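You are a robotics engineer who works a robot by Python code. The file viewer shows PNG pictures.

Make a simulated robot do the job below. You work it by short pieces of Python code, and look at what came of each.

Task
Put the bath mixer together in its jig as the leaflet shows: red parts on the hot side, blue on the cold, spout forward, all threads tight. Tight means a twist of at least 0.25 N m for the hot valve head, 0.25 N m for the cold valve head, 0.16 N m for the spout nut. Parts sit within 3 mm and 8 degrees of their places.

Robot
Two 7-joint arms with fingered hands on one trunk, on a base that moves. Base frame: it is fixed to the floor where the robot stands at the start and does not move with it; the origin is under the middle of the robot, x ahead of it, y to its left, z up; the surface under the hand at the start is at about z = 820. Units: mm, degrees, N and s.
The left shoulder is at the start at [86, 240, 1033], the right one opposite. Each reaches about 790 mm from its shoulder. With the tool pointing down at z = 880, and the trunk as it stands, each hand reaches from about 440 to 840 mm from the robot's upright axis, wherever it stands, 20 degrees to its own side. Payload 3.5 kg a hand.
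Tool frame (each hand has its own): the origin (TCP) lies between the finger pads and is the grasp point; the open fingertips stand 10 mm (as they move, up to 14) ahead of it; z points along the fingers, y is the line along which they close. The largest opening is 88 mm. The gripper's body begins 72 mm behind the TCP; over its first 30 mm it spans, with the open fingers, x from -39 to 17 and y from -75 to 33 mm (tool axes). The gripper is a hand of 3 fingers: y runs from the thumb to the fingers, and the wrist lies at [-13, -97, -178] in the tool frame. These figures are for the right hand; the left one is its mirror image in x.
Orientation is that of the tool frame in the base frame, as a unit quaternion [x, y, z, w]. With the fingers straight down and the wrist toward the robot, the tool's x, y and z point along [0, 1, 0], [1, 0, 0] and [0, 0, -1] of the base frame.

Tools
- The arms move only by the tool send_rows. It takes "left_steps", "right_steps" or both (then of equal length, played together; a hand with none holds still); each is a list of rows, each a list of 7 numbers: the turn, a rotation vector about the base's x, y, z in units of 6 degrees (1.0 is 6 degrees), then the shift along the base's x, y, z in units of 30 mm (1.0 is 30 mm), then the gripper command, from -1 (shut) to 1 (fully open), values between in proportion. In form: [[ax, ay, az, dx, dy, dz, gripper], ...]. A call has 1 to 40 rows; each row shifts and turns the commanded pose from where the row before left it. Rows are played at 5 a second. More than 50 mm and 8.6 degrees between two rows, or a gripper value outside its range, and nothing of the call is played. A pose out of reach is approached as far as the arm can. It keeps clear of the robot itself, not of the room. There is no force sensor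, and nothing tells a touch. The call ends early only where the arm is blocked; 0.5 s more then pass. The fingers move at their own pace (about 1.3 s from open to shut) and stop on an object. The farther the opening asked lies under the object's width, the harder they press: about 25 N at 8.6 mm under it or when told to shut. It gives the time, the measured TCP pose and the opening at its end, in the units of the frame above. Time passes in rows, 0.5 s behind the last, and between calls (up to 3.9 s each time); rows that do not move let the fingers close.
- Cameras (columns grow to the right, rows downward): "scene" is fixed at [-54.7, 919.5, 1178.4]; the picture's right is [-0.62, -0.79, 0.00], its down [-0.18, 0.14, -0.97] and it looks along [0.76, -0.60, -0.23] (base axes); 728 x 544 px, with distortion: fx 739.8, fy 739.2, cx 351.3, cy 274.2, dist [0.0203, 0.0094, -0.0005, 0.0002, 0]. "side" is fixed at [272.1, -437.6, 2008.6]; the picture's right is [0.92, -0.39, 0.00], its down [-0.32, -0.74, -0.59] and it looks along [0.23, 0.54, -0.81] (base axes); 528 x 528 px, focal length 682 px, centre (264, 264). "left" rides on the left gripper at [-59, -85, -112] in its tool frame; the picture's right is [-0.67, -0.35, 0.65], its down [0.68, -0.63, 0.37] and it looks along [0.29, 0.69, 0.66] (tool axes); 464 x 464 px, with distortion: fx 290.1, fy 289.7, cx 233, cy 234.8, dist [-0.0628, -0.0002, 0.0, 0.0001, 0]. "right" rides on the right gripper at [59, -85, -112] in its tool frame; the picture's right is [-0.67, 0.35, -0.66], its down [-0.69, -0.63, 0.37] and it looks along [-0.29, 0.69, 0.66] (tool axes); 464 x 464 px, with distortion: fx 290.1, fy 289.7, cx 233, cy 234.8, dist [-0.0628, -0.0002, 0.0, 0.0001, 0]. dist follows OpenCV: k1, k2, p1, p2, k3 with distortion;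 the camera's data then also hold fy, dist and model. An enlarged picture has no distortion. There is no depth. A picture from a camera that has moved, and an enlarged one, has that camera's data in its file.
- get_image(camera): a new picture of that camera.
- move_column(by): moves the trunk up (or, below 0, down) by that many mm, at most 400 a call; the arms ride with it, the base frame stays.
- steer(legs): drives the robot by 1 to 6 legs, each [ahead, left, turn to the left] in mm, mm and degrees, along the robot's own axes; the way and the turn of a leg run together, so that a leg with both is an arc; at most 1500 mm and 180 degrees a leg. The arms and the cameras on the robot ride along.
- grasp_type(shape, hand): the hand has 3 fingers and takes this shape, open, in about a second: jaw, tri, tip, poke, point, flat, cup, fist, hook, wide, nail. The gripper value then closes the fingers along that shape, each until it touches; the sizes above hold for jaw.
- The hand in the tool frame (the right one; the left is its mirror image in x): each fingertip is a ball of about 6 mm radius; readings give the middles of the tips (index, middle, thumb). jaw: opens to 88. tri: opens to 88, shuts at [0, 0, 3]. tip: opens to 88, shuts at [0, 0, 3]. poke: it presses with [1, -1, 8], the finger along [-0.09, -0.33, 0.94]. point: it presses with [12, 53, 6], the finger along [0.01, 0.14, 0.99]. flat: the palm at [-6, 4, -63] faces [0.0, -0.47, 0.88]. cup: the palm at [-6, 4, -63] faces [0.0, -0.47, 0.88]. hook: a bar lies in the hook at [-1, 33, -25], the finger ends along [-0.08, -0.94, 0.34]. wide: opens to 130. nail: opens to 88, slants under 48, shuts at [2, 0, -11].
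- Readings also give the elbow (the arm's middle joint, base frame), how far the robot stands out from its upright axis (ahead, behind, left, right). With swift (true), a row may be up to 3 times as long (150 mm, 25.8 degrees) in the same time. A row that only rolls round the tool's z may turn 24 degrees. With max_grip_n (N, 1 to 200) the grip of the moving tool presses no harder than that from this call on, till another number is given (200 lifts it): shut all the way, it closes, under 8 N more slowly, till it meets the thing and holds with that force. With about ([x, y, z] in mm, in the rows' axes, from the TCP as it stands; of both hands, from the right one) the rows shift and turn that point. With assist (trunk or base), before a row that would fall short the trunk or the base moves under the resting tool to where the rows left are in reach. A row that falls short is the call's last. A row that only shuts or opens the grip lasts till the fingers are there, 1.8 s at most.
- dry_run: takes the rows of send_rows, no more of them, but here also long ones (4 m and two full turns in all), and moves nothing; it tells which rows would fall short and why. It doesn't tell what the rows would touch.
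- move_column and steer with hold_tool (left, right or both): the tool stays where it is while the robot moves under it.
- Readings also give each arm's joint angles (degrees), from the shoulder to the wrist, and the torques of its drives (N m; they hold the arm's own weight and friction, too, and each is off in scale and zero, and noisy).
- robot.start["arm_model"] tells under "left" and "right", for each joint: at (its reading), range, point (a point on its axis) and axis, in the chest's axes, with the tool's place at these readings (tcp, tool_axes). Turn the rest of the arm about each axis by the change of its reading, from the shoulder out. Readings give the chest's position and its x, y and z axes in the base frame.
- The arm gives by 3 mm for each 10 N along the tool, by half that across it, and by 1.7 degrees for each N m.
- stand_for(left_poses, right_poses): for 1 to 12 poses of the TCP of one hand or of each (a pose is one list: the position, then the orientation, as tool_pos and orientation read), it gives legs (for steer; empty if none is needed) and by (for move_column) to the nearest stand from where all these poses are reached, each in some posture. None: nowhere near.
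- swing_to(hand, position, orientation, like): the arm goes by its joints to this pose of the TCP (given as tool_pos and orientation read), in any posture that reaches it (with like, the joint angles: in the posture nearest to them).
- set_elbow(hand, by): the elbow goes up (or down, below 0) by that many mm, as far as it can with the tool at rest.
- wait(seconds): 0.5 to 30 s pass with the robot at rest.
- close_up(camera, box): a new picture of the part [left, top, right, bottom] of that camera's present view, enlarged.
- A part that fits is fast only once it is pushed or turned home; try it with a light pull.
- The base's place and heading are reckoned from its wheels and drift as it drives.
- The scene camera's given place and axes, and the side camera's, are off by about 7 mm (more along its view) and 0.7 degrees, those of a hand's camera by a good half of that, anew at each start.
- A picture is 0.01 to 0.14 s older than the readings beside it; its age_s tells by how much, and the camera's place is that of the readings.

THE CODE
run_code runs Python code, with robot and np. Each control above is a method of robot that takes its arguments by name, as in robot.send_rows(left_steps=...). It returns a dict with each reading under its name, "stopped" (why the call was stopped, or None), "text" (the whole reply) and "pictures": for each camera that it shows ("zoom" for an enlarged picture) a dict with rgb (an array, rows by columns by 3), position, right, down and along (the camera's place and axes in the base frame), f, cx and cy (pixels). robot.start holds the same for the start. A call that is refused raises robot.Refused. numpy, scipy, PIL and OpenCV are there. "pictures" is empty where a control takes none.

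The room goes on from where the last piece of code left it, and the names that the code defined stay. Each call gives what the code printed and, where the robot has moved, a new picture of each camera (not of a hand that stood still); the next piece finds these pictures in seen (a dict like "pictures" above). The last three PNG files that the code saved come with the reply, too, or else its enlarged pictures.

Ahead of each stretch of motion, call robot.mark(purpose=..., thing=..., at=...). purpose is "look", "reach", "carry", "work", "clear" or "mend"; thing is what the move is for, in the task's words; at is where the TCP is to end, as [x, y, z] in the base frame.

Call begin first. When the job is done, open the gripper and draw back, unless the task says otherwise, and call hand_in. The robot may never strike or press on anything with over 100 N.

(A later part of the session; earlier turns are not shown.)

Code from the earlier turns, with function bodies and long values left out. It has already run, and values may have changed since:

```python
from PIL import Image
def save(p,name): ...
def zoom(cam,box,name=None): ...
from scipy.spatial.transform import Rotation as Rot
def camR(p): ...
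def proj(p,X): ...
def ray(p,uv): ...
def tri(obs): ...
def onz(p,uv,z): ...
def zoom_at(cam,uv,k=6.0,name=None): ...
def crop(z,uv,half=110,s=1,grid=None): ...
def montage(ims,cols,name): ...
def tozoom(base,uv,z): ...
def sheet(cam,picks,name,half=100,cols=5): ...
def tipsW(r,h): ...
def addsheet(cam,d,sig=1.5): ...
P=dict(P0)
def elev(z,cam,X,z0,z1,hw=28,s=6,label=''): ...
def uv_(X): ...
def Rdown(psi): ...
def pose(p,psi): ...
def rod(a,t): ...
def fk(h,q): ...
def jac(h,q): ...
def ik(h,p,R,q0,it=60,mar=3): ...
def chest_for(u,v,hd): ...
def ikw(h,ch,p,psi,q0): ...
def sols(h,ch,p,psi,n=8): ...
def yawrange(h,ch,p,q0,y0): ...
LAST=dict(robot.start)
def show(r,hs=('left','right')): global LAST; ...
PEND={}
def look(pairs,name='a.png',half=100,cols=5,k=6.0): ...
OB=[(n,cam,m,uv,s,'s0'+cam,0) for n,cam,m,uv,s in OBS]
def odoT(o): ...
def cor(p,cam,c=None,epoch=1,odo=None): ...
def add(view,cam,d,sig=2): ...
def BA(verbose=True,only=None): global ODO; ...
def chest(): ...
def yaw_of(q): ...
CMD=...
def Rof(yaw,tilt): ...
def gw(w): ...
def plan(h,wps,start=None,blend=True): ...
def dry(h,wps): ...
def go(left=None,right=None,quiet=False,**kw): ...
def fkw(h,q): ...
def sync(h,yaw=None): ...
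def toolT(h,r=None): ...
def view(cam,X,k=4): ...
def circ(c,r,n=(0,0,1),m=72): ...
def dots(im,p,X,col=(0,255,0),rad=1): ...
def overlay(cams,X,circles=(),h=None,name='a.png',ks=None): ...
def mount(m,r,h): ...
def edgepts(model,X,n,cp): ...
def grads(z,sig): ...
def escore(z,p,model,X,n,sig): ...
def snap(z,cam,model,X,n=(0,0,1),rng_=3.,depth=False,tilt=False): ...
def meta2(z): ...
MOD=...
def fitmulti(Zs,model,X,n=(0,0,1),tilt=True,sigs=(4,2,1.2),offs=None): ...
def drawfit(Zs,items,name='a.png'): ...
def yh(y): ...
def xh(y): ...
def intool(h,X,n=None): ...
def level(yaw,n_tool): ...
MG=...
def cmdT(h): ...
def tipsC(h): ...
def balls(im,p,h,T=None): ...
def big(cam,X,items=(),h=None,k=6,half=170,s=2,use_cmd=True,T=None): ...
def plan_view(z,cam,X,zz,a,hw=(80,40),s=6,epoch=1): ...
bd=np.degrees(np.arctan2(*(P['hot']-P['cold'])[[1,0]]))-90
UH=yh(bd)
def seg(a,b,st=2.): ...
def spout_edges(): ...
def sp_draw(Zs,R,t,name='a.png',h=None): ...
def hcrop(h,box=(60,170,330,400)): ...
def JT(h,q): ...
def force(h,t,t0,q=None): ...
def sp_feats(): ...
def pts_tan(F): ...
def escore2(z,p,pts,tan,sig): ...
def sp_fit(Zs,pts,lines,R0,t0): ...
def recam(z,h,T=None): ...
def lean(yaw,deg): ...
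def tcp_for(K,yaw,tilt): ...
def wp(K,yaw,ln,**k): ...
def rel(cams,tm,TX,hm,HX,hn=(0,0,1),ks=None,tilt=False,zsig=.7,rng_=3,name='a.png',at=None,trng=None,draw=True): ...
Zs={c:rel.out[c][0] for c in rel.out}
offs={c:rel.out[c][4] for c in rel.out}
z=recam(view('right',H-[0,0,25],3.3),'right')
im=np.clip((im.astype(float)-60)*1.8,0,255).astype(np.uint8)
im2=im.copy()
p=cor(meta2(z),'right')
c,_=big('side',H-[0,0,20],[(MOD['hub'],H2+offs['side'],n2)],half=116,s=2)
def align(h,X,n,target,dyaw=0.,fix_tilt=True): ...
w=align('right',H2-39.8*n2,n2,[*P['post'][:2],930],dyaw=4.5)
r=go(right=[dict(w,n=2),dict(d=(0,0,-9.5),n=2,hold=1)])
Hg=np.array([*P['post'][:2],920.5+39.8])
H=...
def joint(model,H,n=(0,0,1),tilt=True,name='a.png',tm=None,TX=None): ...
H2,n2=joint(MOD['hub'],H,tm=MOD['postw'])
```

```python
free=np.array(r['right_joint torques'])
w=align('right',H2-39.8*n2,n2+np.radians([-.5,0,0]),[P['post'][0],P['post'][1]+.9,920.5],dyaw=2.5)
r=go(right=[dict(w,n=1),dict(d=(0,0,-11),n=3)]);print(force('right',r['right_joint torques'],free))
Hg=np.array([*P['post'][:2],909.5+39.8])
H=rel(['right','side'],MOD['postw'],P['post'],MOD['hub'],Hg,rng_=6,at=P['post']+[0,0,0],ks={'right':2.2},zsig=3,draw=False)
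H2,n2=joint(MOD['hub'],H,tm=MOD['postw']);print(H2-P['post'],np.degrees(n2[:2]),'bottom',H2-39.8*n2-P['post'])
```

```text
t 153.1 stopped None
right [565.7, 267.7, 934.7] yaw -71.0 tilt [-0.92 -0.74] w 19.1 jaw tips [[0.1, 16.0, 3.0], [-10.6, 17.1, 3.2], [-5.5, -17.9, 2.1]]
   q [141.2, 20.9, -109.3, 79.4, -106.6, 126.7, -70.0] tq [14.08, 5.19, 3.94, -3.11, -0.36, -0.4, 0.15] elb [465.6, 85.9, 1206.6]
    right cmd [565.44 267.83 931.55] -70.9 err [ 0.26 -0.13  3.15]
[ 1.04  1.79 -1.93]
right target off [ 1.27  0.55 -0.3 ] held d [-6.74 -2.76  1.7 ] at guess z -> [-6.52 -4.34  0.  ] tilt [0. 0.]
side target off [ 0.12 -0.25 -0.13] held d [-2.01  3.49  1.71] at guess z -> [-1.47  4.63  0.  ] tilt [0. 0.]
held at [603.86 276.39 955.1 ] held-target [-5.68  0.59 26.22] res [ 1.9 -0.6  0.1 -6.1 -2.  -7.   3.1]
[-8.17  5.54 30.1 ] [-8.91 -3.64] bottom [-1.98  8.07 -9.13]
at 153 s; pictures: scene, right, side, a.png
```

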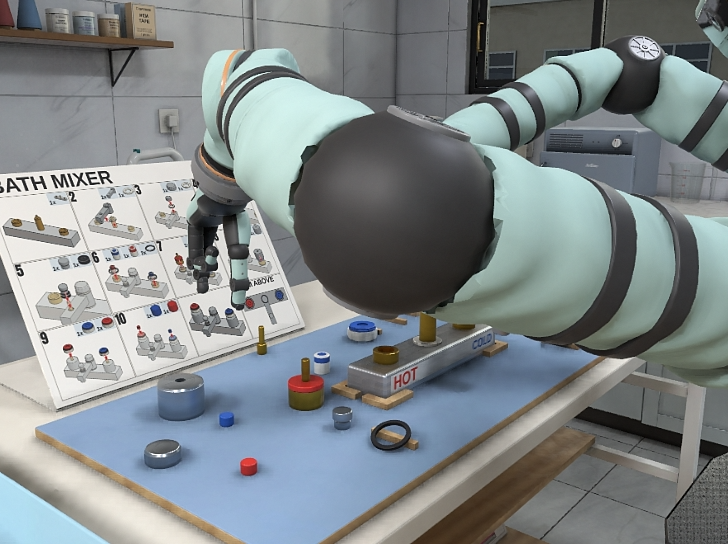

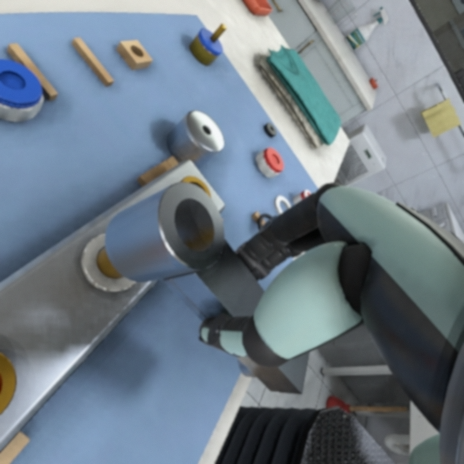

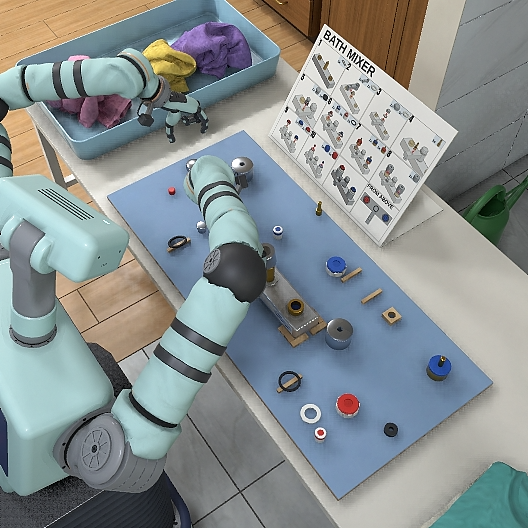

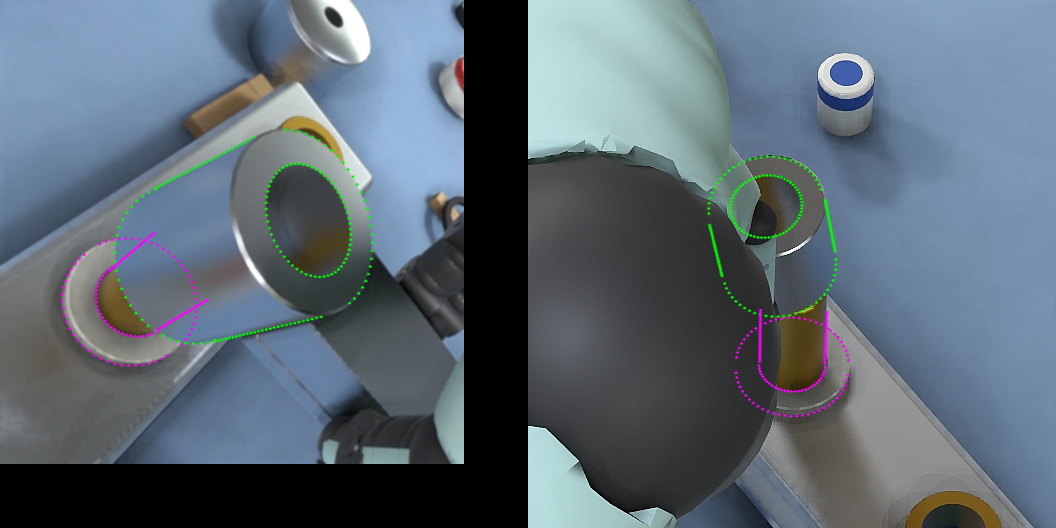

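```python
Hb2=H2-39.8*n2-[0,0,2]
w=align('right',Hb2,np.array([n2[0]*.8,n2[1]*.9,1]),[P['post'][0],P['post'][1],921],dyaw=-8)
r=go(right=[dict(d=(0,0,4),n=1),dict(w,n=3)]);print(force('right',r['right_joint torques'],free))
Hg=np.array([*P['post'][:2],921+39.8])
H=rel(['right','side'],MOD['postw'],P['post'],MOD['hub'],Hg,rng_=6,at=P['post']+[0,0,0],ks={'right':2.2},zsig=3,draw=False)
H2,n2=joint(MOD['hub'],H,tm=MOD['postw']);print(H2-P['post'],np.degrees(n2[:2]),'bottom',H2-39.8*n2-P['post'])
```

```text
t 155.1 stopped None
right [569.1, 265.4, 940.9] yaw -78.4 tilt [-8.78 -2.84] w 19.1 jaw tips [[1.3, 15.0, 2.9], [-9.3, 16.0, 3.1], [-2.8, -18.5, 2.0]]
   q [141.5, 17.0, -115.0, 67.9, -102.0, 136.0, -82.4] tq [15.13, 6.29, 3.3, -2.57, 0.0, 0.42, 0.18] elb [459.2, 104.6, 1201.0]
    right cmd [567.79 266.43 940.78] -78.9 err [ 1.31 -1.03  0.12]
[-1.77 -2.85  1.28]
right target off [ 1.06  0.12 -0.28] held d [ 2.09  2.93 -3.62] at guess z -> [2.89 6.83 0.  ] tilt [0. 0.]
side target off [ 0.59 -0.48 -0.13] held d [ 0.54 -2.43 -1.47] at guess z -> [ 0.08 -3.43  0.  ] tilt [0. 0.]
held at [611.26 276.35 955.06] held-target [ 1.72  0.55 26.18] res [-1.9  0.2  0.1 -0.5 -0.2 -0.6 -0. ]
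[ 2.32  0.52 26.31] [4.33 0.47] bottom [ -0.69   0.19 -13.37]
at 155 s; pictures: scene, right, side, a.png
```

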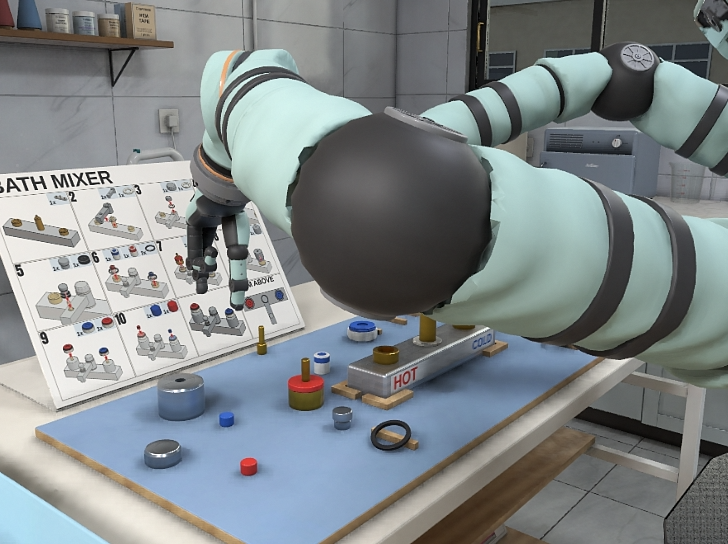

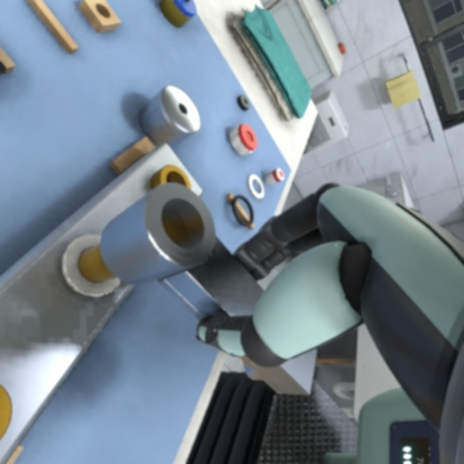

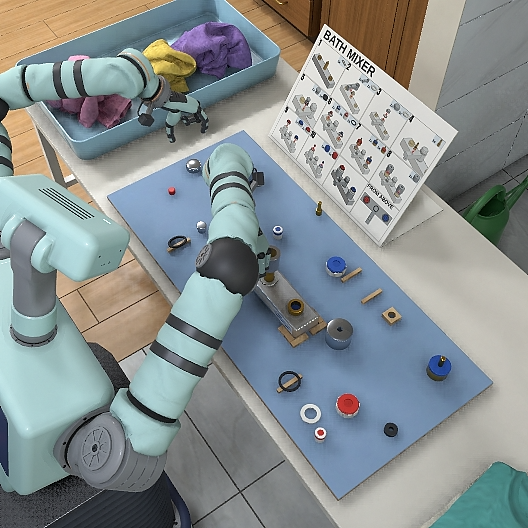

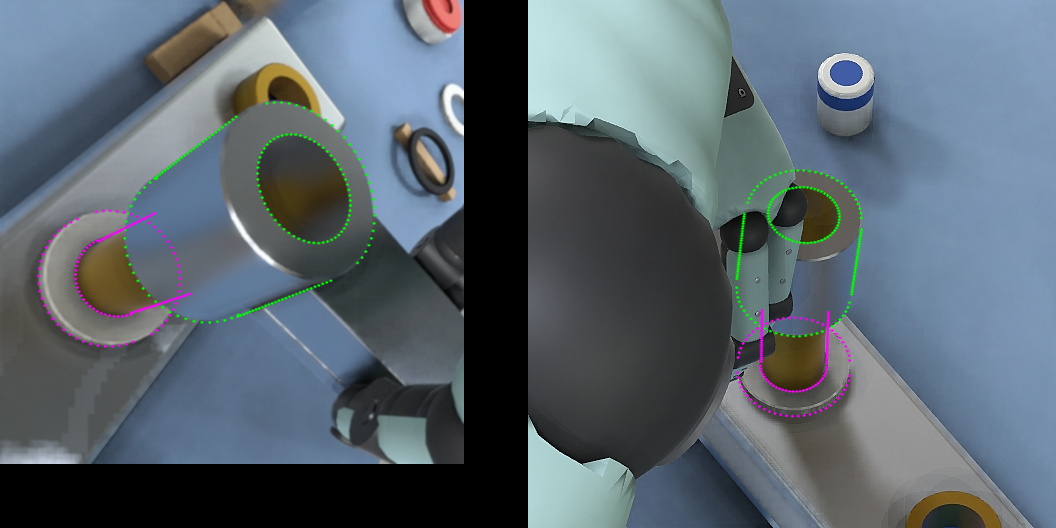

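```python
Hb2=H2-39.8*n2
w=align('right',Hb2,n2,[P['post'][0],P['post'][1],Hb2[2]-2])
r=go(right=[dict(w,n=2),dict(d=(0,0,-14),n=3)]);print(force('right',r['right_joint torques'],free))
Hg=np.array([*P['post'][:2],Hb2[2]-16+39.8])
H=rel(['right','side'],MOD['postw'][1:],P['post'],MOD['hub'],Hg,rng_=6,at=P['post']+[0,0,-10],ks={'right':2.2},zsig=3,draw=False)
H2,n2=joint(MOD['hub'],H,tm=MOD['postw'][1:]);print(H2-P['post'],np.degrees(n2[:2]),'bottom',H2-39.8*n2-P['post'])
```

```text
t 156.5 stopped None
right [565.0, 265.0, 922.7] yaw -78.8 tilt [-4.47 -2.51] w 18.4 jaw tips [[9.3, 16.3, 3.4], [-10.7, 17.4, 4.2], [-1.2, -18.7, 2.1]]
   q [139.6, 17.7, -112.6, 72.4, -103.6, 131.6, -72.6] tq [14.75, 6.12, 3.44, -3.3, -0.69, -0.54, 0.25] elb [464.6, 102.5, 1191.2]
    right cmd [566.7  266.   921.52] -78.9 err [-1.7  -1.    1.18]
[ 2.68  0.9  -1.54]
right target off [ 0.6   0.36 -0.37] held d [ 0.15  0.47 -0.47] at guess z -> [ 0.19  0.92 -0.  ] tilt [0. 0.]
side target off [ 0.59 -0.46 -0.12] held d [0.18 0.33 0.28] at guess z -> [0.27 0.52 0.  ] tilt [0. 0.]
held at [609.77 276.48 939.09] held-target [ 0.24  0.68 10.21] res [-0.1  0.   0.1 -0.3 -0.1 -0.3  0.1]
[ 0.35  0.64 10.22] [ 0.83 -0.18] bottom [ -0.23   0.77 -29.58]
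at 157 s; pictures: scene, right, side, a.png
```

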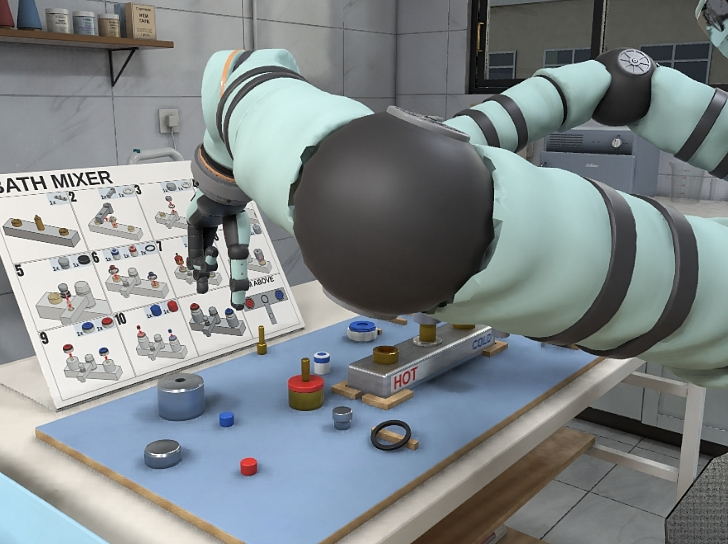

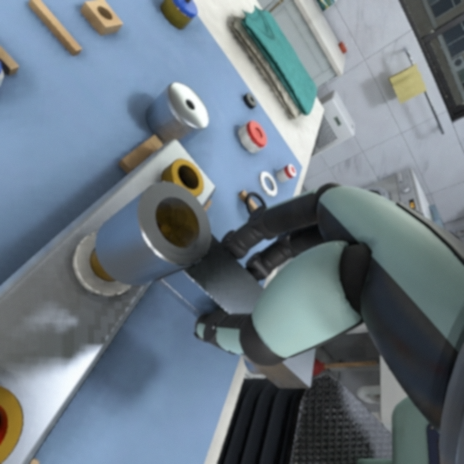

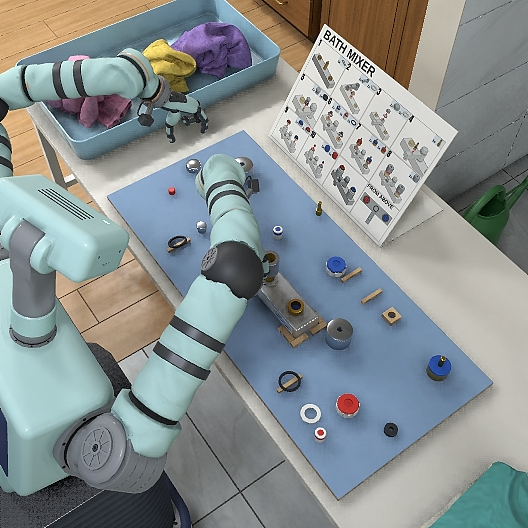

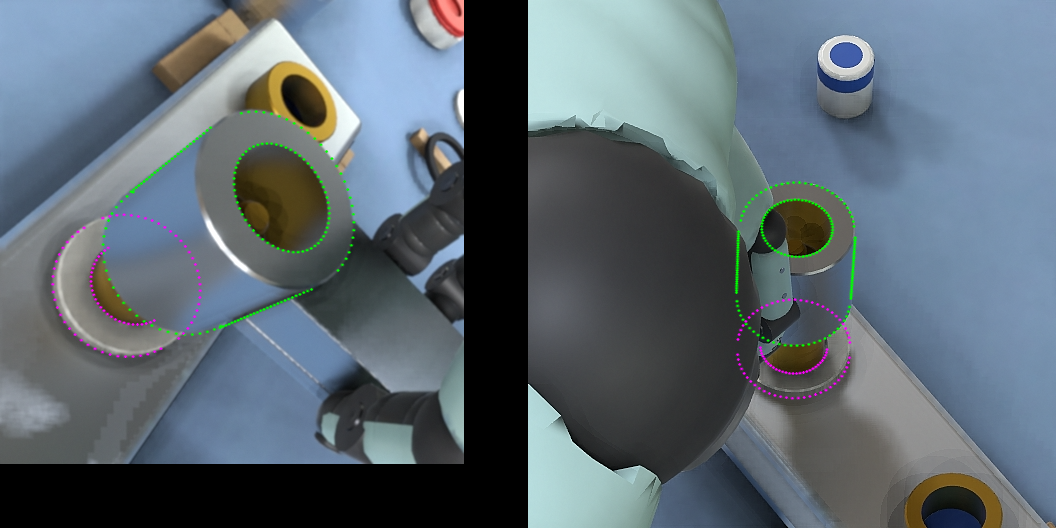

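```python
robot.mark(purpose='carry',thing='spout',at=[566.,266.,895.])
r=go(right=[dict(d=(-.8,0,-10),n=2),dict(d=(0,0,-17.5),n=4,hold=1)]);print(force('right',r['right_joint torques'],free))
Zs={'right':recam(view('right',P['post']-45*UH-[0,0,30],1.5),'right'),'side':view('side',P['post']-45*UH-[0,0,30],5),'scene':view('scene',P['post']-45*UH-[0,0,30],4.5)}
R3=Rot.from_euler('z',bd+180,degrees=True).as_matrix();t3=np.array([*P['post'][:2],873.0])
sp_draw(Zs,R3,t3)
```

```text
t 158.4 stopped None
right [563.4, 264.5, 896.6] yaw -78.8 tilt [-4.47 -2.51] w 17.8 jaw tips [[12.2, 15.1, 2.7], [-10.1, 16.3, 3.1], [1.9, -18.2, 3.7]]
   q [135.6, 17.3, -110.5, 73.5, -106.1, 130.3, -68.8] tq [14.06, 5.34, 2.59, -4.0, -1.11, -1.09, 0.26] elb [473.1, 103.3, 1171.2]
    right cmd [565.9  266.   894.02] -78.9 err [-2.5  -1.5   2.58]
[ 5.38  2.13 -4.33]
at 158 s; pictures: scene, right, side
```

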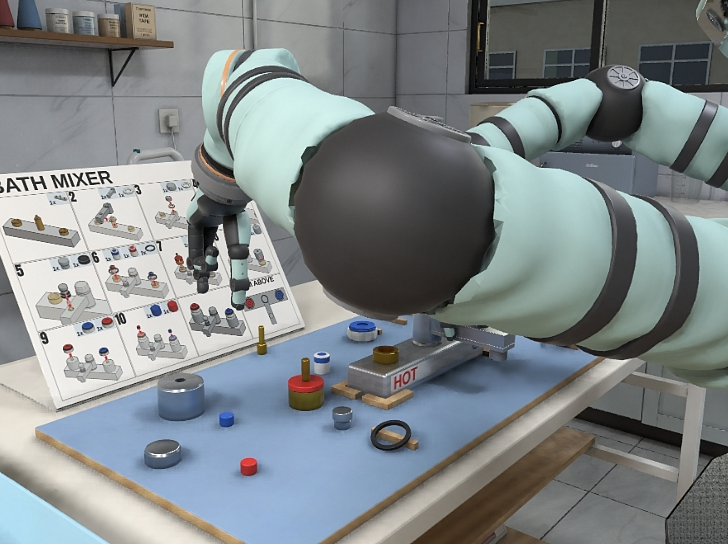

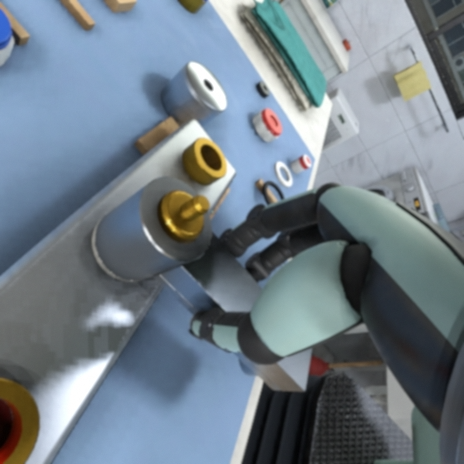

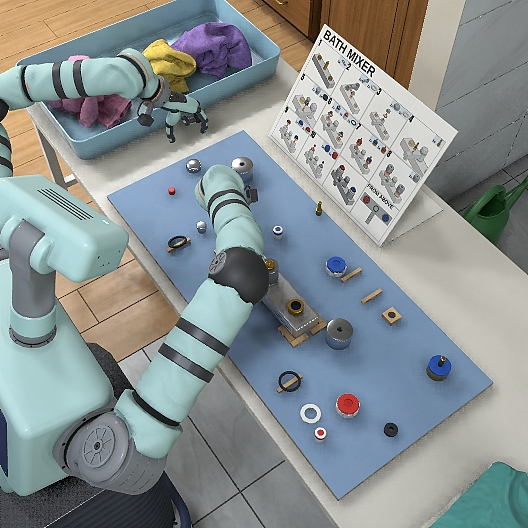

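```python
sp_draw({k:Zs[k] for k in('right','scene')},R3,t3,'c.png')
```

```text
at 158 s; pictures: c.png
```

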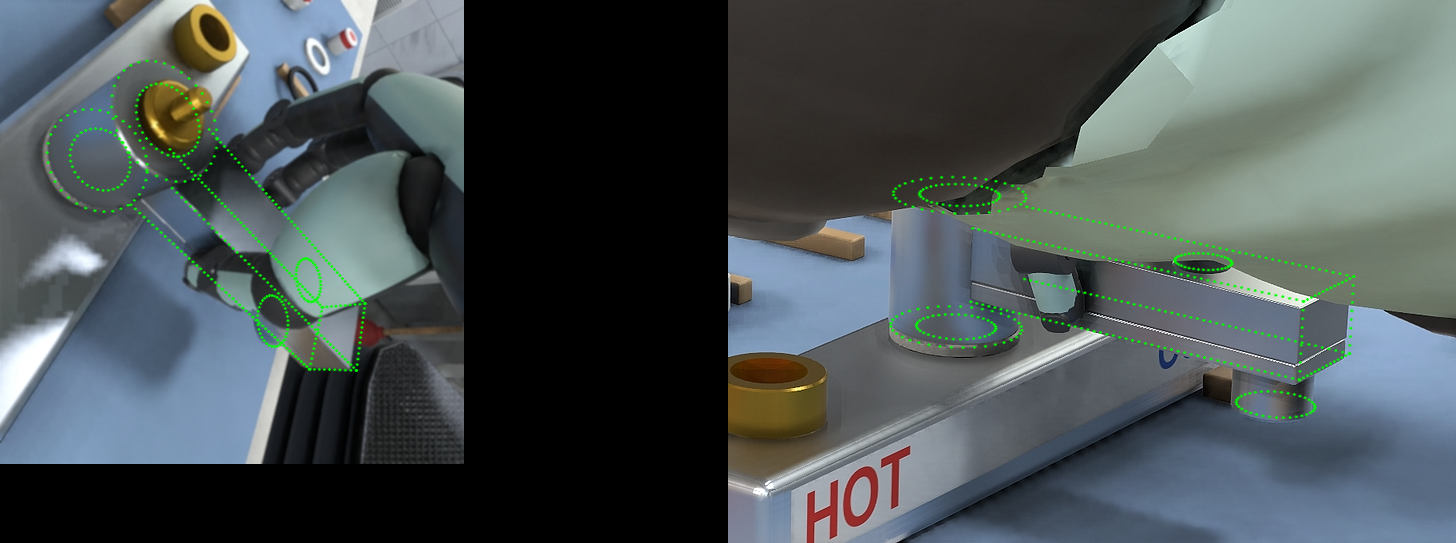

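```python
robot.mark(purpose='clear',thing='spout',at=[564.,265.,945.])
r=go(right=[dict(d=(-1.5,-.5,1.5),n=1),dict(g=gw(52),n=1)],max_grip_n=200,quiet=True)
robot.mark(purpose='reach',thing='second white washer',at=[569.,-9.,843.])
Wr=P['washR'].copy()
path=[dict(d=(0,0,45),n=2,via=1),dict(p=[Wr[0],Wr[1]+25,925],yaw=-52,tilt=(0,0,0),n=7,via=1),dict(p=[Wr[0],Wr[1],885],n=2)]
dry('right',path+[dict(d=(0,0,-43))])
r=go(right=path,quiet=True)
r=show(robot.grasp_type(shape='tip',hand='right'),['right']);CMD['right']['g']=1
Zs={'side':view('side',P['post']-45*UH-[0,0,30],5)}
sp_draw(Zs,R3,t3,'a.png')
look([('right','washR'),('side','washR'),('right','cartR'),('side','cartR'),('right','hdlR'),('side','hdlR')],'b.png',half=110,k=3,cols=6)
```

```text
right cmd [564.4  265.5  895.52] -78.9 err [-1.1   0.2  -0.32]
13 every row is in reach
    right cmd [569.23  -8.56 885.  ] -52 err [ 0.37 -0.44  2.6 ]
t 164.5 stopped None
right [569.9, -9.2, 888.1] yaw -51.9 tilt [-0.11 -0.04] w 83.0 tip tips [[0.1, 49.1, 1.8], [-8.4, -3.0, -37.8], [0.5, -49.0, 2.4]]
   q [140.9, 75.0, -124.1, 135.1, -133.0, 107.1, -69.6] tq [10.03, -2.01, 4.25, -0.76, -0.22, -0.04, 0.2] elb [447.7, -189.2, 1210.5]
at 164 s; pictures: scene, right, side, a.png, b.png
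```

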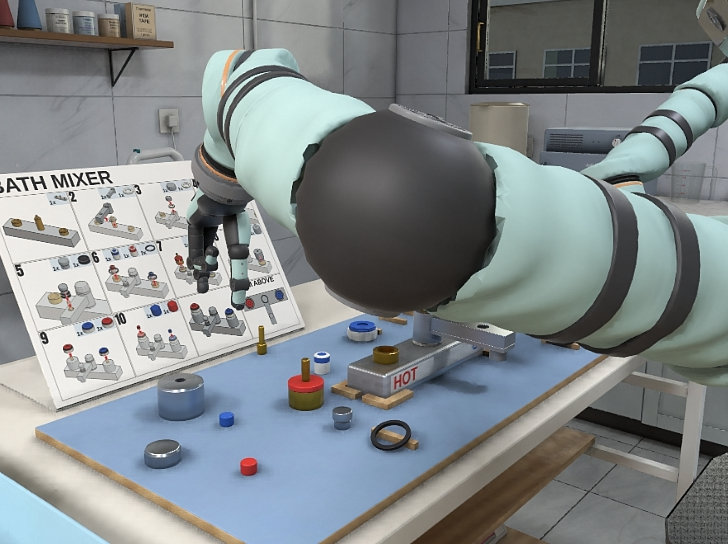

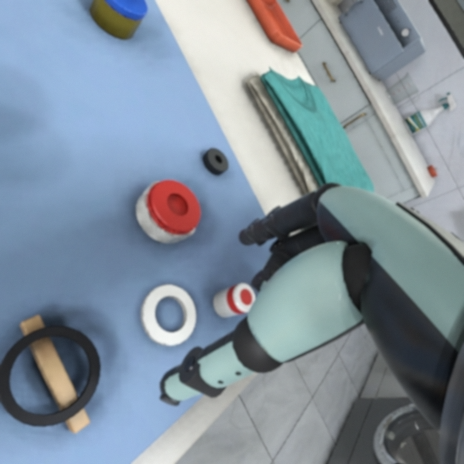

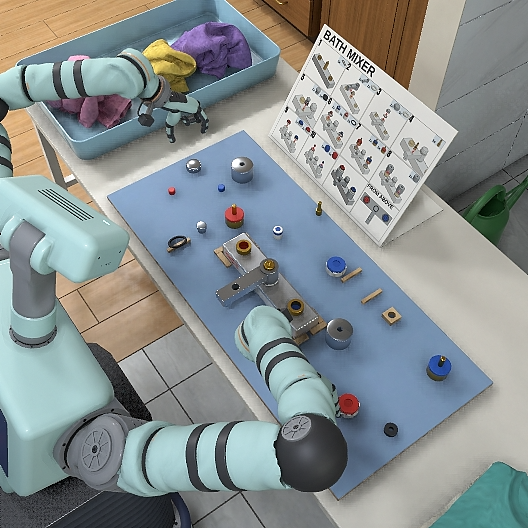

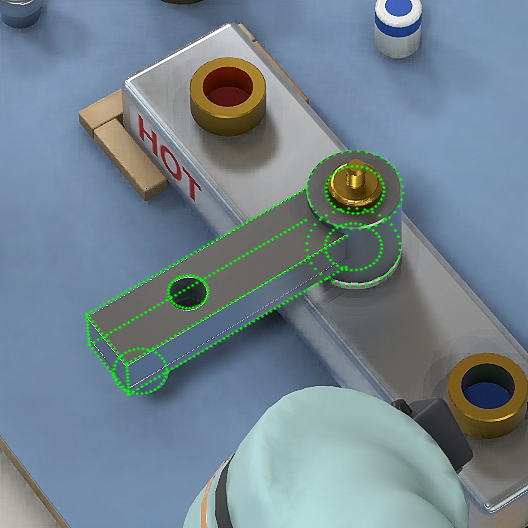

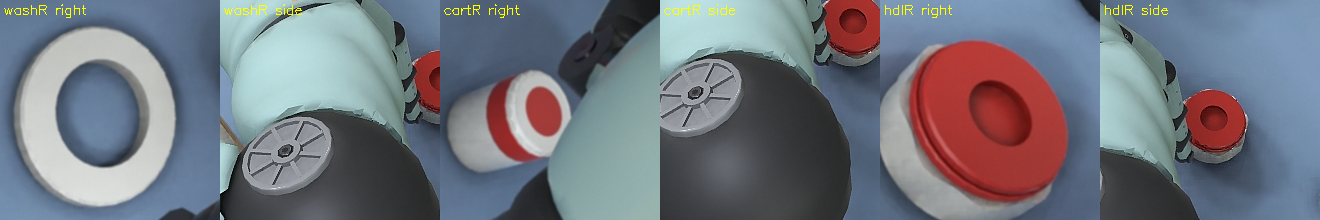

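```python
z=recam(PEND['hdlR','right'][0],'right');o=PEND['hdlR','right'][1];zs_,os_,_=PEND['hdlR','side']
X,e=tri([(cor(z,'right'),(o[0]+1001-880,o[1]+114)),(cor(zs_,'side'),(os_[0]+1213.5-1100,os_[1]+118))]);print('hdlR',X,e)
P['hdlR']=onz(cor(zs_,'side'),(os_[0]+1213.5-1100,os_[1]+118),855.6);print(P['hdlR'])
OB=[o_ for o_ in OB if o_[0]!='hdlR']
r=go(right=[dict(p=[Wr[0],Wr[1],868],g=gw(46),n=3),dict(p=[Wr[0],Wr[1],844],n=3,hold=1)]);free=np.array(r['right_joint torques'])
def intip(h,model,X,n=(0,0,1),k=2.6,depth=True,tilt=False,rng_=4,name='a.png'):
    """part pose in the tool frame from the hand camera alone"""
    p,R=toolT(h);z=dict(view(h,X,k));z['position']=p+R@MG[h][0];z['right'],z['down'],z['along']=MG[h][1]@R.T
    Y,nn,(e1,e2,v)=snap(z,h,model,X,n,rng_=rng_,depth=depth,tilt=tilt)
    im=z['rgb'].copy();pc=cor(meta2(z),h);dots(im,pc,edgepts(model,Y,nn,pc['position'])[0],rad=.8);balls(im,pc,h,tipsW(LAST,h))
    if name: Image.fromarray(im).save(name)
    intip.im=im
    return R.T@(Y-p),R.T@nn,R.T@v
print(intip('right',MOD['wash'],Wr))
```

```text
hdlR [636.45 -23.71 854.56] [0.014573238633326763, 0.014573238633328966]
[636.12 -24.09 855.6 ]
t 166.2 stopped None
right [569.0, -8.9, 844.3] yaw -51.9 tilt [-0.15  0.07] w 46.0 tip tips [[0.5, 29.7, 4.3], [-8.6, -3.0, -38.7], [-0.4, -28.4, 3.2]]
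   q [133.5, 71.9, -124.6, 135.1, -137.5, 103.7, -62.5] tq [10.58, -0.53, 4.17, 0.1, -0.21, -0.04, 0.16] elb [470.0, -178.9, 1188.6]
    right cmd [569.23  -8.56 844.  ] -52 err [-0.23 -0.34  0.3 ]
(array([-1.19, -0.58,  8.86]), array([-0., -0., -1.]), array([-0.38,  0.52,  0.76]))
at 166 s; pictures: scene, right, side, a.png
```

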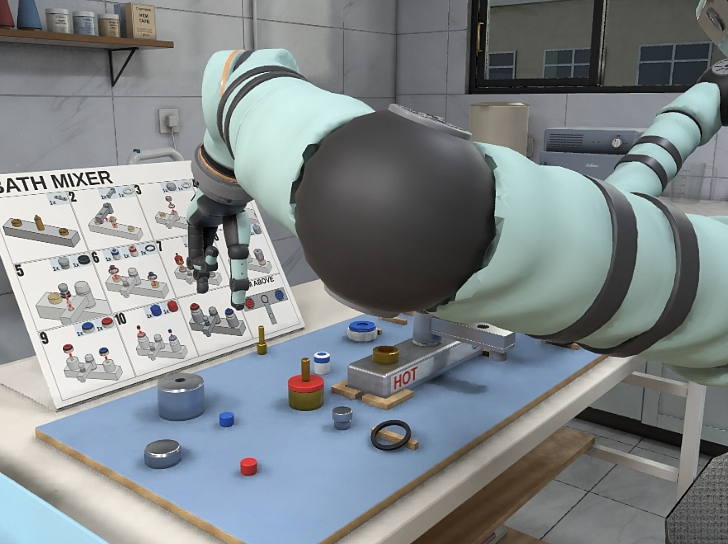

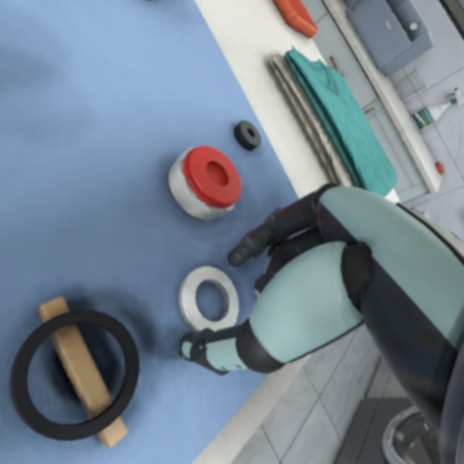

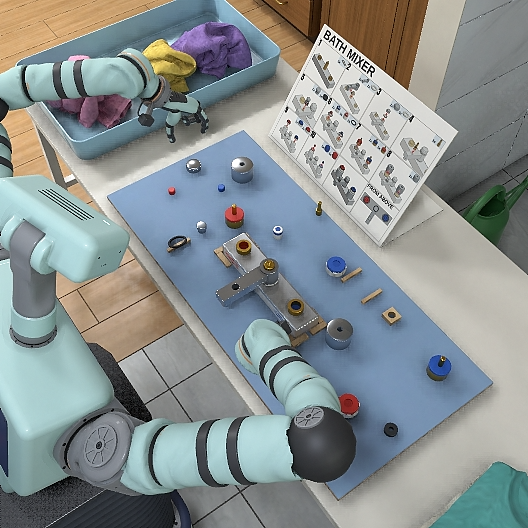

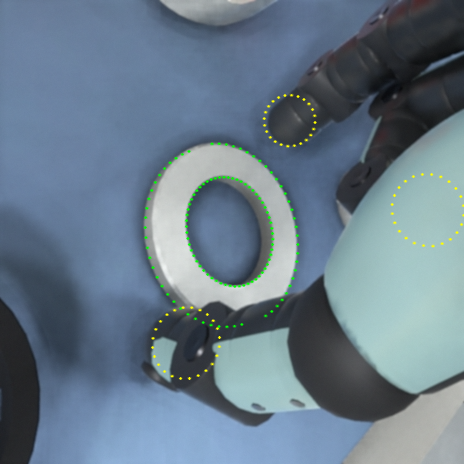

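```python
Rt=cmdT('right')[1]
r=go(right=[dict(d=Rt@[-.8,-1.,1.6],g=gw(39),n=2,hold=1)]);print(force('right',r['right_joint torques'],free))
print(intip('right',MOD['wash'],Wr))
```

```text
t 167.3 stopped None
right [568.9, -9.9, 842.6] yaw -51.8 tilt [-0.25  0.03] w 39.2 tip tips [[-0.3, 26.7, 3.4], [-8.4, -3.6, -39.9], [0.4, -25.9, 2.1]]
   q [133.3, 71.7, -124.6, 135.2, -137.6, 103.6, -62.2] tq [10.64, -0.8, 4.16, -0.27, -0.15, 0.0, 0.19] elb [470.0, -179.9, 1188.5]
    right cmd [567.99  -8.26 842.4 ] -52 err [ 0.91 -1.64  0.2 ]
[ 0.3  -0.45 -0.13]
(array([-0.49,  0.51,  7.34]), array([-0., -0., -1.]), array([-0.38,  0.52,  0.76]))
at 167 s; pictures: scene, right, side, a.png
```

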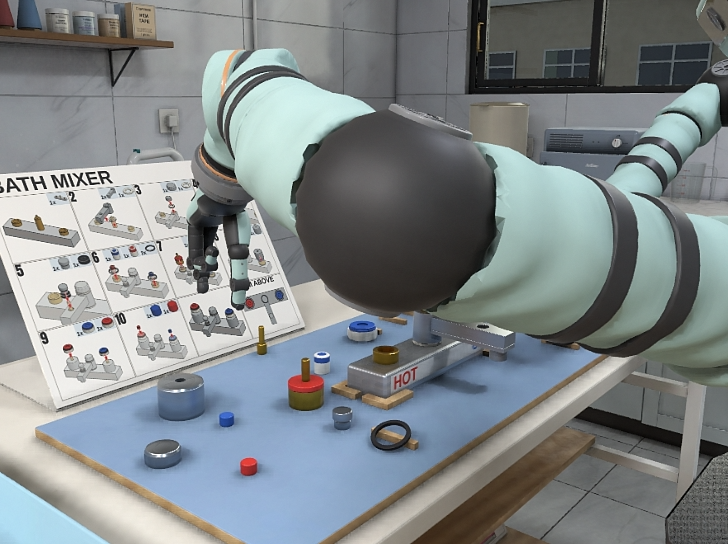

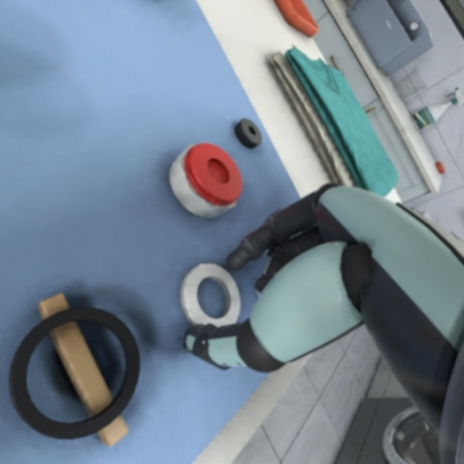

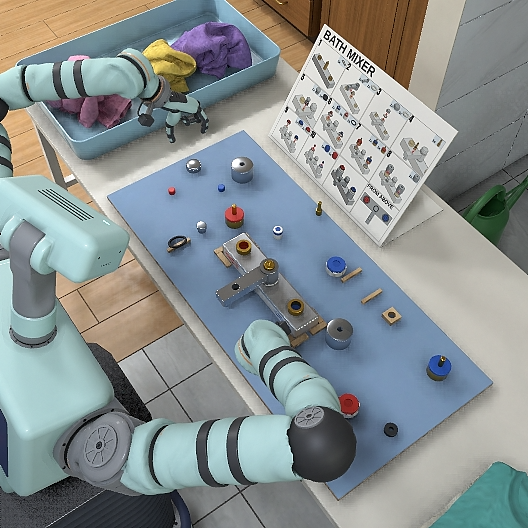

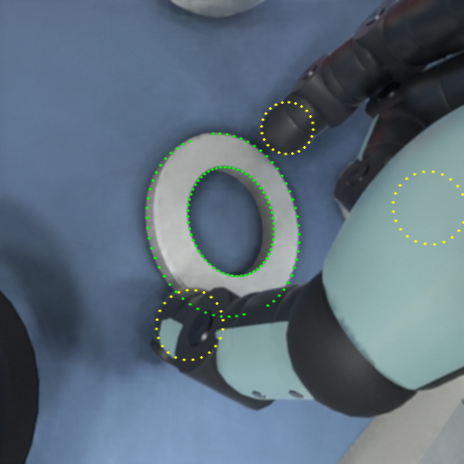

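```python
r=go(right=[dict(d=Rt@[-.5,.3,2.0],n=1,hold=1)],quiet=True);print(force('right',r['right_joint torques'],free))
r=go(right=[dict(g=gw(33.5),n=1,hold=1)],max_grip_n=200);print(force('right',r['right_joint torques'],free))
print(intip('right',MOD['wash'],Wr,tilt=True));i1=intip.im
r=go(right=[dict(d=(0,0,8),n=2,hold=1)])
print(intip('right',MOD['wash'],Wr+[0,0,6.5],tilt=True,rng_=6));montage([i1,intip.im],2,'a.png')
```

```text
right cmd [567.78  -8.81 840.4 ] -52 err [ 0.82 -1.49  0.2 ]
[-1.82 -0.76 -3.7 ]
t 169.0 stopped None
right [567.6, -10.1, 843.2] yaw -51.9 tilt [-0.15  0.07] w 28.4 tip tips [[0.7, 18.5, 2.8], [-8.0, -3.1, -45.1], [-0.5, -18.1, 2.3]]
   q [133.3, 71.8, -124.6, 135.3, -137.7, 103.7, -62.1] tq [8.58, -1.55, 2.44, 0.28, 0.21, -0.3, 0.08] elb [470.0, -179.9, 1188.5]
    right cmd [567.78  -8.81 840.4 ] -52 err [-0.18 -1.29  2.8 ]
[ 0.7  -0.52 -8.39]
(array([0.75, 0.13, 7.12]), array([ 0.01,  0.01, -1.  ]), array([-0.37,  0.52,  0.76]))
t 170.1 stopped None
right [569.3, -9.3, 848.5] yaw -51.8 tilt [-0.11 -0.04] w 33.0 tip tips [[0.3, 22.4, 2.6], [-7.8, -2.8, -40.3], [-0.2, -23.0, 3.2]]
   q [134.3, 72.3, -124.5, 135.4, -137.0, 104.2, -63.2] tq [10.33, -0.51, 3.79, -0.07, -0.21, -0.03, 0.19] elb [466.7, -180.8, 1192.2]
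    right cmd [567.78  -8.81 848.4 ] -52 err [ 1.52 -0.49  0.1 ]
(array([ 0.15,  0.17, 13.46]), array([-0.01,  0.  , -1.  ]), array([-0.39,  0.52,  0.76]))
at 170 s; pictures: scene, right, side, a.png
```

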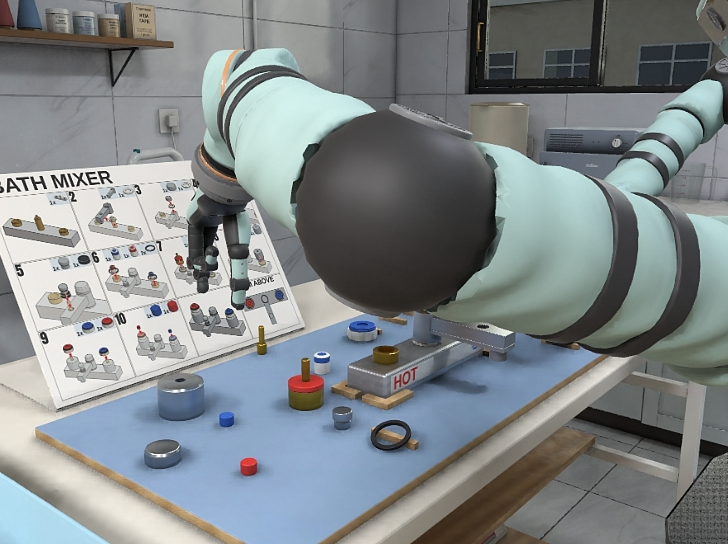

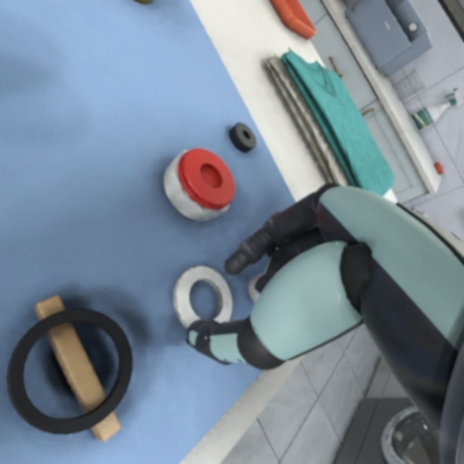

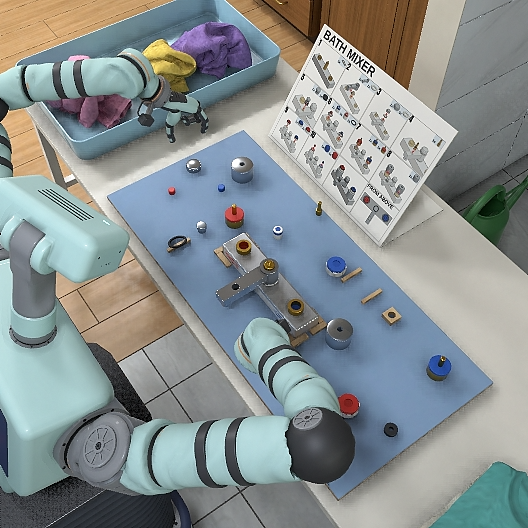

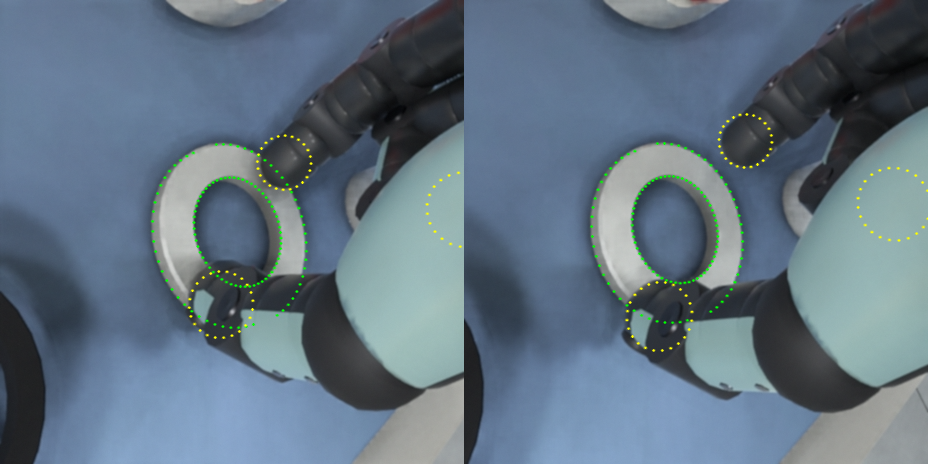

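```python
import inspect
print({h:{k:(np.round(v,1).tolist() if hasattr(v,'__len__') else v) for k,v in CMD[h].items()} for h in CMD})
print(MOD)
print({k:np.round(v,1).tolist() for k,v in P.items()})
from PIL import Image
for c in ['scene','side','right']:
    r=robot.get_image(camera=c)
    Image.fromarray(r['pictures'][c]['rgb']).save(f'/tmp/now_{c}.png')
```

```text
{'left': {'p': [565.0, 600.0, 1000.0], 'yaw': 0, 'tilt': [0.0, 0.0, 0.0], 'g': 0.2727272727272727}, 'right': {'p': [567.8, -8.8, 848.4], 'yaw': -52, 'tilt': [0.0, 0.0, 0.0], 'g': -0.23863636363636365}}
{'wash': [('c', 0, 11.5, 'all'), ('c', 0, 19, 'far'), ('c', -3.4, 19, 'near')], 'post': [('s', -14, -55, 11), ('s', -2, -9, 4), ('c', 0, 2.9, 'far')], 'hub': [('c', 0, 11.5, 'all'), ('c', 0, 18.5, 'far'), ('s', -3, -37, 19), ('c', -39.8, 18.8, 'near')], 'postw': [('s', -25, -55, 11), ('c', -55.9, 19, 'far'), ('c', -59.3, 19, 'near'), ('c', -55.9, 11.3, 'near')]}
{'washL': [649.0, 682.2, 837.2], 'nut': [584.0, 656.8, 848.2], 'slvL': [680.6, 590.4, 871.4], 'capB': [618.7, 567.3, 845.0], 'capR': [511.8, 602.9, 845.0], 'vhR': [610.6, 467.3, 888.4], 'knob': [536.3, 472.4, 853.0], 'oL': [472.0, 457.0, 843.0], 'cartB': [682.8, 393.1, 858.5], 'pin': [793.4, 415.5, 872.7], 'hdlB': [758.7, 263.6, 855.6], 'hot': [590.7, 363.7, 883.6], 'post': [609.5, 275.8, 928.9], 'cold': [628.4, 187.9, 883.6], 'slvR': [687.5, 112.3, 871.4], 'hub': [684.9, 42.6, 873.4], 'shole': [763.3, 59.5, 869.3], 'vhB': [828.9, -25.9, 888.3], 'hdlR': [636.1, -24.1, 855.6], 'seal': [688.2, -94.4, 842.6], 'oR': [558.8, 62.3, 844.6], 'washR': [569.2, -8.6, 837.1], 'cartR': [564.4, -56.0, 858.6]}
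at 170 s; pictures: now_scene.png, now_side.png, now_right.png
```

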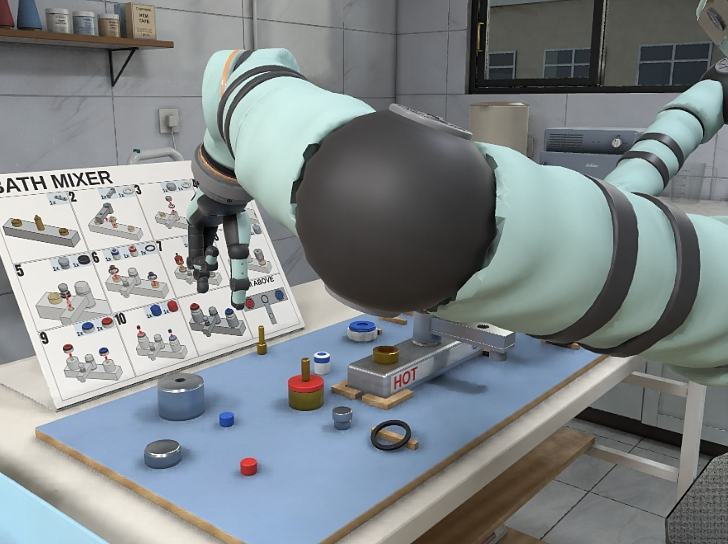

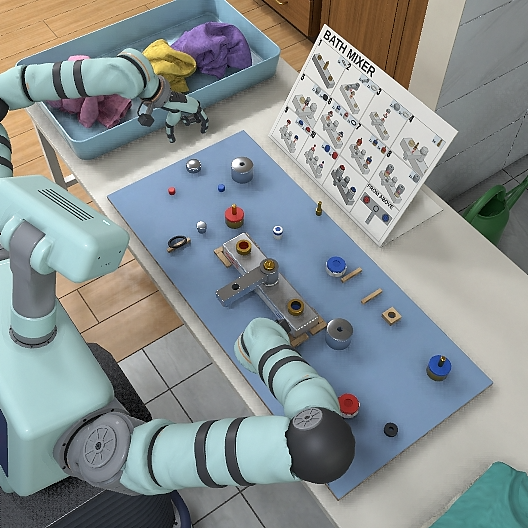

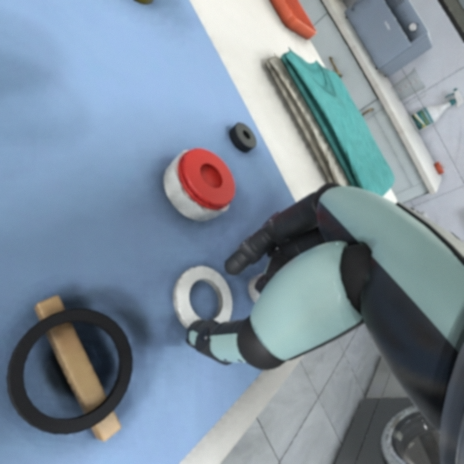

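```python
import os,glob,time
fs=sorted(glob.glob('/tmp/*.png')+glob.glob('*.png'),key=os.path.getmtime)
print([(f,int(time.time()-os.path.getmtime(f))) for f in fs][-60:])
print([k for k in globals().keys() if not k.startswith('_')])
z=robot.close_up(camera='right',box=[140,130,300,360])
Image.fromarray(z['pictures']['zoom']['rgb']).save('/tmp/a.png')
print(LAST['text'][:3000])
```

```text
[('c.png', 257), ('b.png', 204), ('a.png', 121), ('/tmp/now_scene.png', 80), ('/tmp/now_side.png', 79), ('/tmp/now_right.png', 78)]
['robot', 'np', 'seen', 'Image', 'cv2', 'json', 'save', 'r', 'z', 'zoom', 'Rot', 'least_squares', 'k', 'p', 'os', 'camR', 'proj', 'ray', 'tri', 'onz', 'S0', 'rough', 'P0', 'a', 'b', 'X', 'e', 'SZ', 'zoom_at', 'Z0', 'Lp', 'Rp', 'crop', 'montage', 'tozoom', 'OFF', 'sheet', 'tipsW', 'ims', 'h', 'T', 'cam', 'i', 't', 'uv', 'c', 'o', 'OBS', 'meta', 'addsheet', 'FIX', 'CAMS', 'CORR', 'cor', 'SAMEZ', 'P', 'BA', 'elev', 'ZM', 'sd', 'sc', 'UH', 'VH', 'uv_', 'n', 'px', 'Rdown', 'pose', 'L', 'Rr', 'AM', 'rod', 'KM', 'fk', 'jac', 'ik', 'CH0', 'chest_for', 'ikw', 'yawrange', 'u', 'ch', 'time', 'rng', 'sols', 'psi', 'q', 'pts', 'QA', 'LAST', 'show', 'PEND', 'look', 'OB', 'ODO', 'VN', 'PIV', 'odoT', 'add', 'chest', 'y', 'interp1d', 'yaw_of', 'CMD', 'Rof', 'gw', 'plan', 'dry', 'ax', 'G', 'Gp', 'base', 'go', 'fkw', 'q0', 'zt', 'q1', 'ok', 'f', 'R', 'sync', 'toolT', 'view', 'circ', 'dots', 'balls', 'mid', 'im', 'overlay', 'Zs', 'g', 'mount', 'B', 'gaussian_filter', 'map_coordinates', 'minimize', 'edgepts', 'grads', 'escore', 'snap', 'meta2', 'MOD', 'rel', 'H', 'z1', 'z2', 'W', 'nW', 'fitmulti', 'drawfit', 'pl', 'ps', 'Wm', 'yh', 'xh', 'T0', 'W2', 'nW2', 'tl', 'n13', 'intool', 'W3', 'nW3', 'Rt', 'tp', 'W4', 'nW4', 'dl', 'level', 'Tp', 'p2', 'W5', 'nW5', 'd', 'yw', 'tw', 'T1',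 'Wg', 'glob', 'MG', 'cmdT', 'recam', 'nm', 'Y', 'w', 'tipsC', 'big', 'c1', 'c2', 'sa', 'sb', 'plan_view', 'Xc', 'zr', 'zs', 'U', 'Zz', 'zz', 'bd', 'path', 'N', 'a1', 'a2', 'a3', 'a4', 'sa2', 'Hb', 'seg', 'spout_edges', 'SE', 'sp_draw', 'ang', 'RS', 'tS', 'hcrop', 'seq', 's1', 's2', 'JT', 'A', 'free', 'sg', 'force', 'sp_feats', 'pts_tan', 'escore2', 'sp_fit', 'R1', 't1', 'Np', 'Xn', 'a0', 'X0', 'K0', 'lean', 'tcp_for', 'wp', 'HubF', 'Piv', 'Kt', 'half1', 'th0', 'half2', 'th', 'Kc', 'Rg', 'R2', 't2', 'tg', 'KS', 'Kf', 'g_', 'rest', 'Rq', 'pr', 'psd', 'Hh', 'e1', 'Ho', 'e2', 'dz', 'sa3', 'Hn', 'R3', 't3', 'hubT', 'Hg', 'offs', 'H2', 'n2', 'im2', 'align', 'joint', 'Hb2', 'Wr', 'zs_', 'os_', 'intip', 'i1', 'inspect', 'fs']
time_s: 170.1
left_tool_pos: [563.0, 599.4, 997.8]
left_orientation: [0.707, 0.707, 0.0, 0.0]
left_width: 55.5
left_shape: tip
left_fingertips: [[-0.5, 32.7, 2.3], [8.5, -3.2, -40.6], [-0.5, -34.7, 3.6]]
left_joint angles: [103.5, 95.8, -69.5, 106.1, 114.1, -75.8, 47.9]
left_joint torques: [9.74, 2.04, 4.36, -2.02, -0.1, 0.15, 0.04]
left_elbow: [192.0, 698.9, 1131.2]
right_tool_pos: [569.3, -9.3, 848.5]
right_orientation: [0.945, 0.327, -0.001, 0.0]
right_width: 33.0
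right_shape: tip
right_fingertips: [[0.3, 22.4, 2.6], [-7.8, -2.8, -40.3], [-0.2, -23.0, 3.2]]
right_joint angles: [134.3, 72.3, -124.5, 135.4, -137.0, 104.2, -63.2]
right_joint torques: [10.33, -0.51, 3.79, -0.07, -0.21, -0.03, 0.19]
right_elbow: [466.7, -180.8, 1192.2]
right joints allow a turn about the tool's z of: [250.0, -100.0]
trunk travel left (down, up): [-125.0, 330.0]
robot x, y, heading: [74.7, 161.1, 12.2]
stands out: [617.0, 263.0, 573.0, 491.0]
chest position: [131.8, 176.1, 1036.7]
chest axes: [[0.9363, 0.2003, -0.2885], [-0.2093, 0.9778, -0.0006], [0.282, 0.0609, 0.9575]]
at 170 s; pictures: a.png
```

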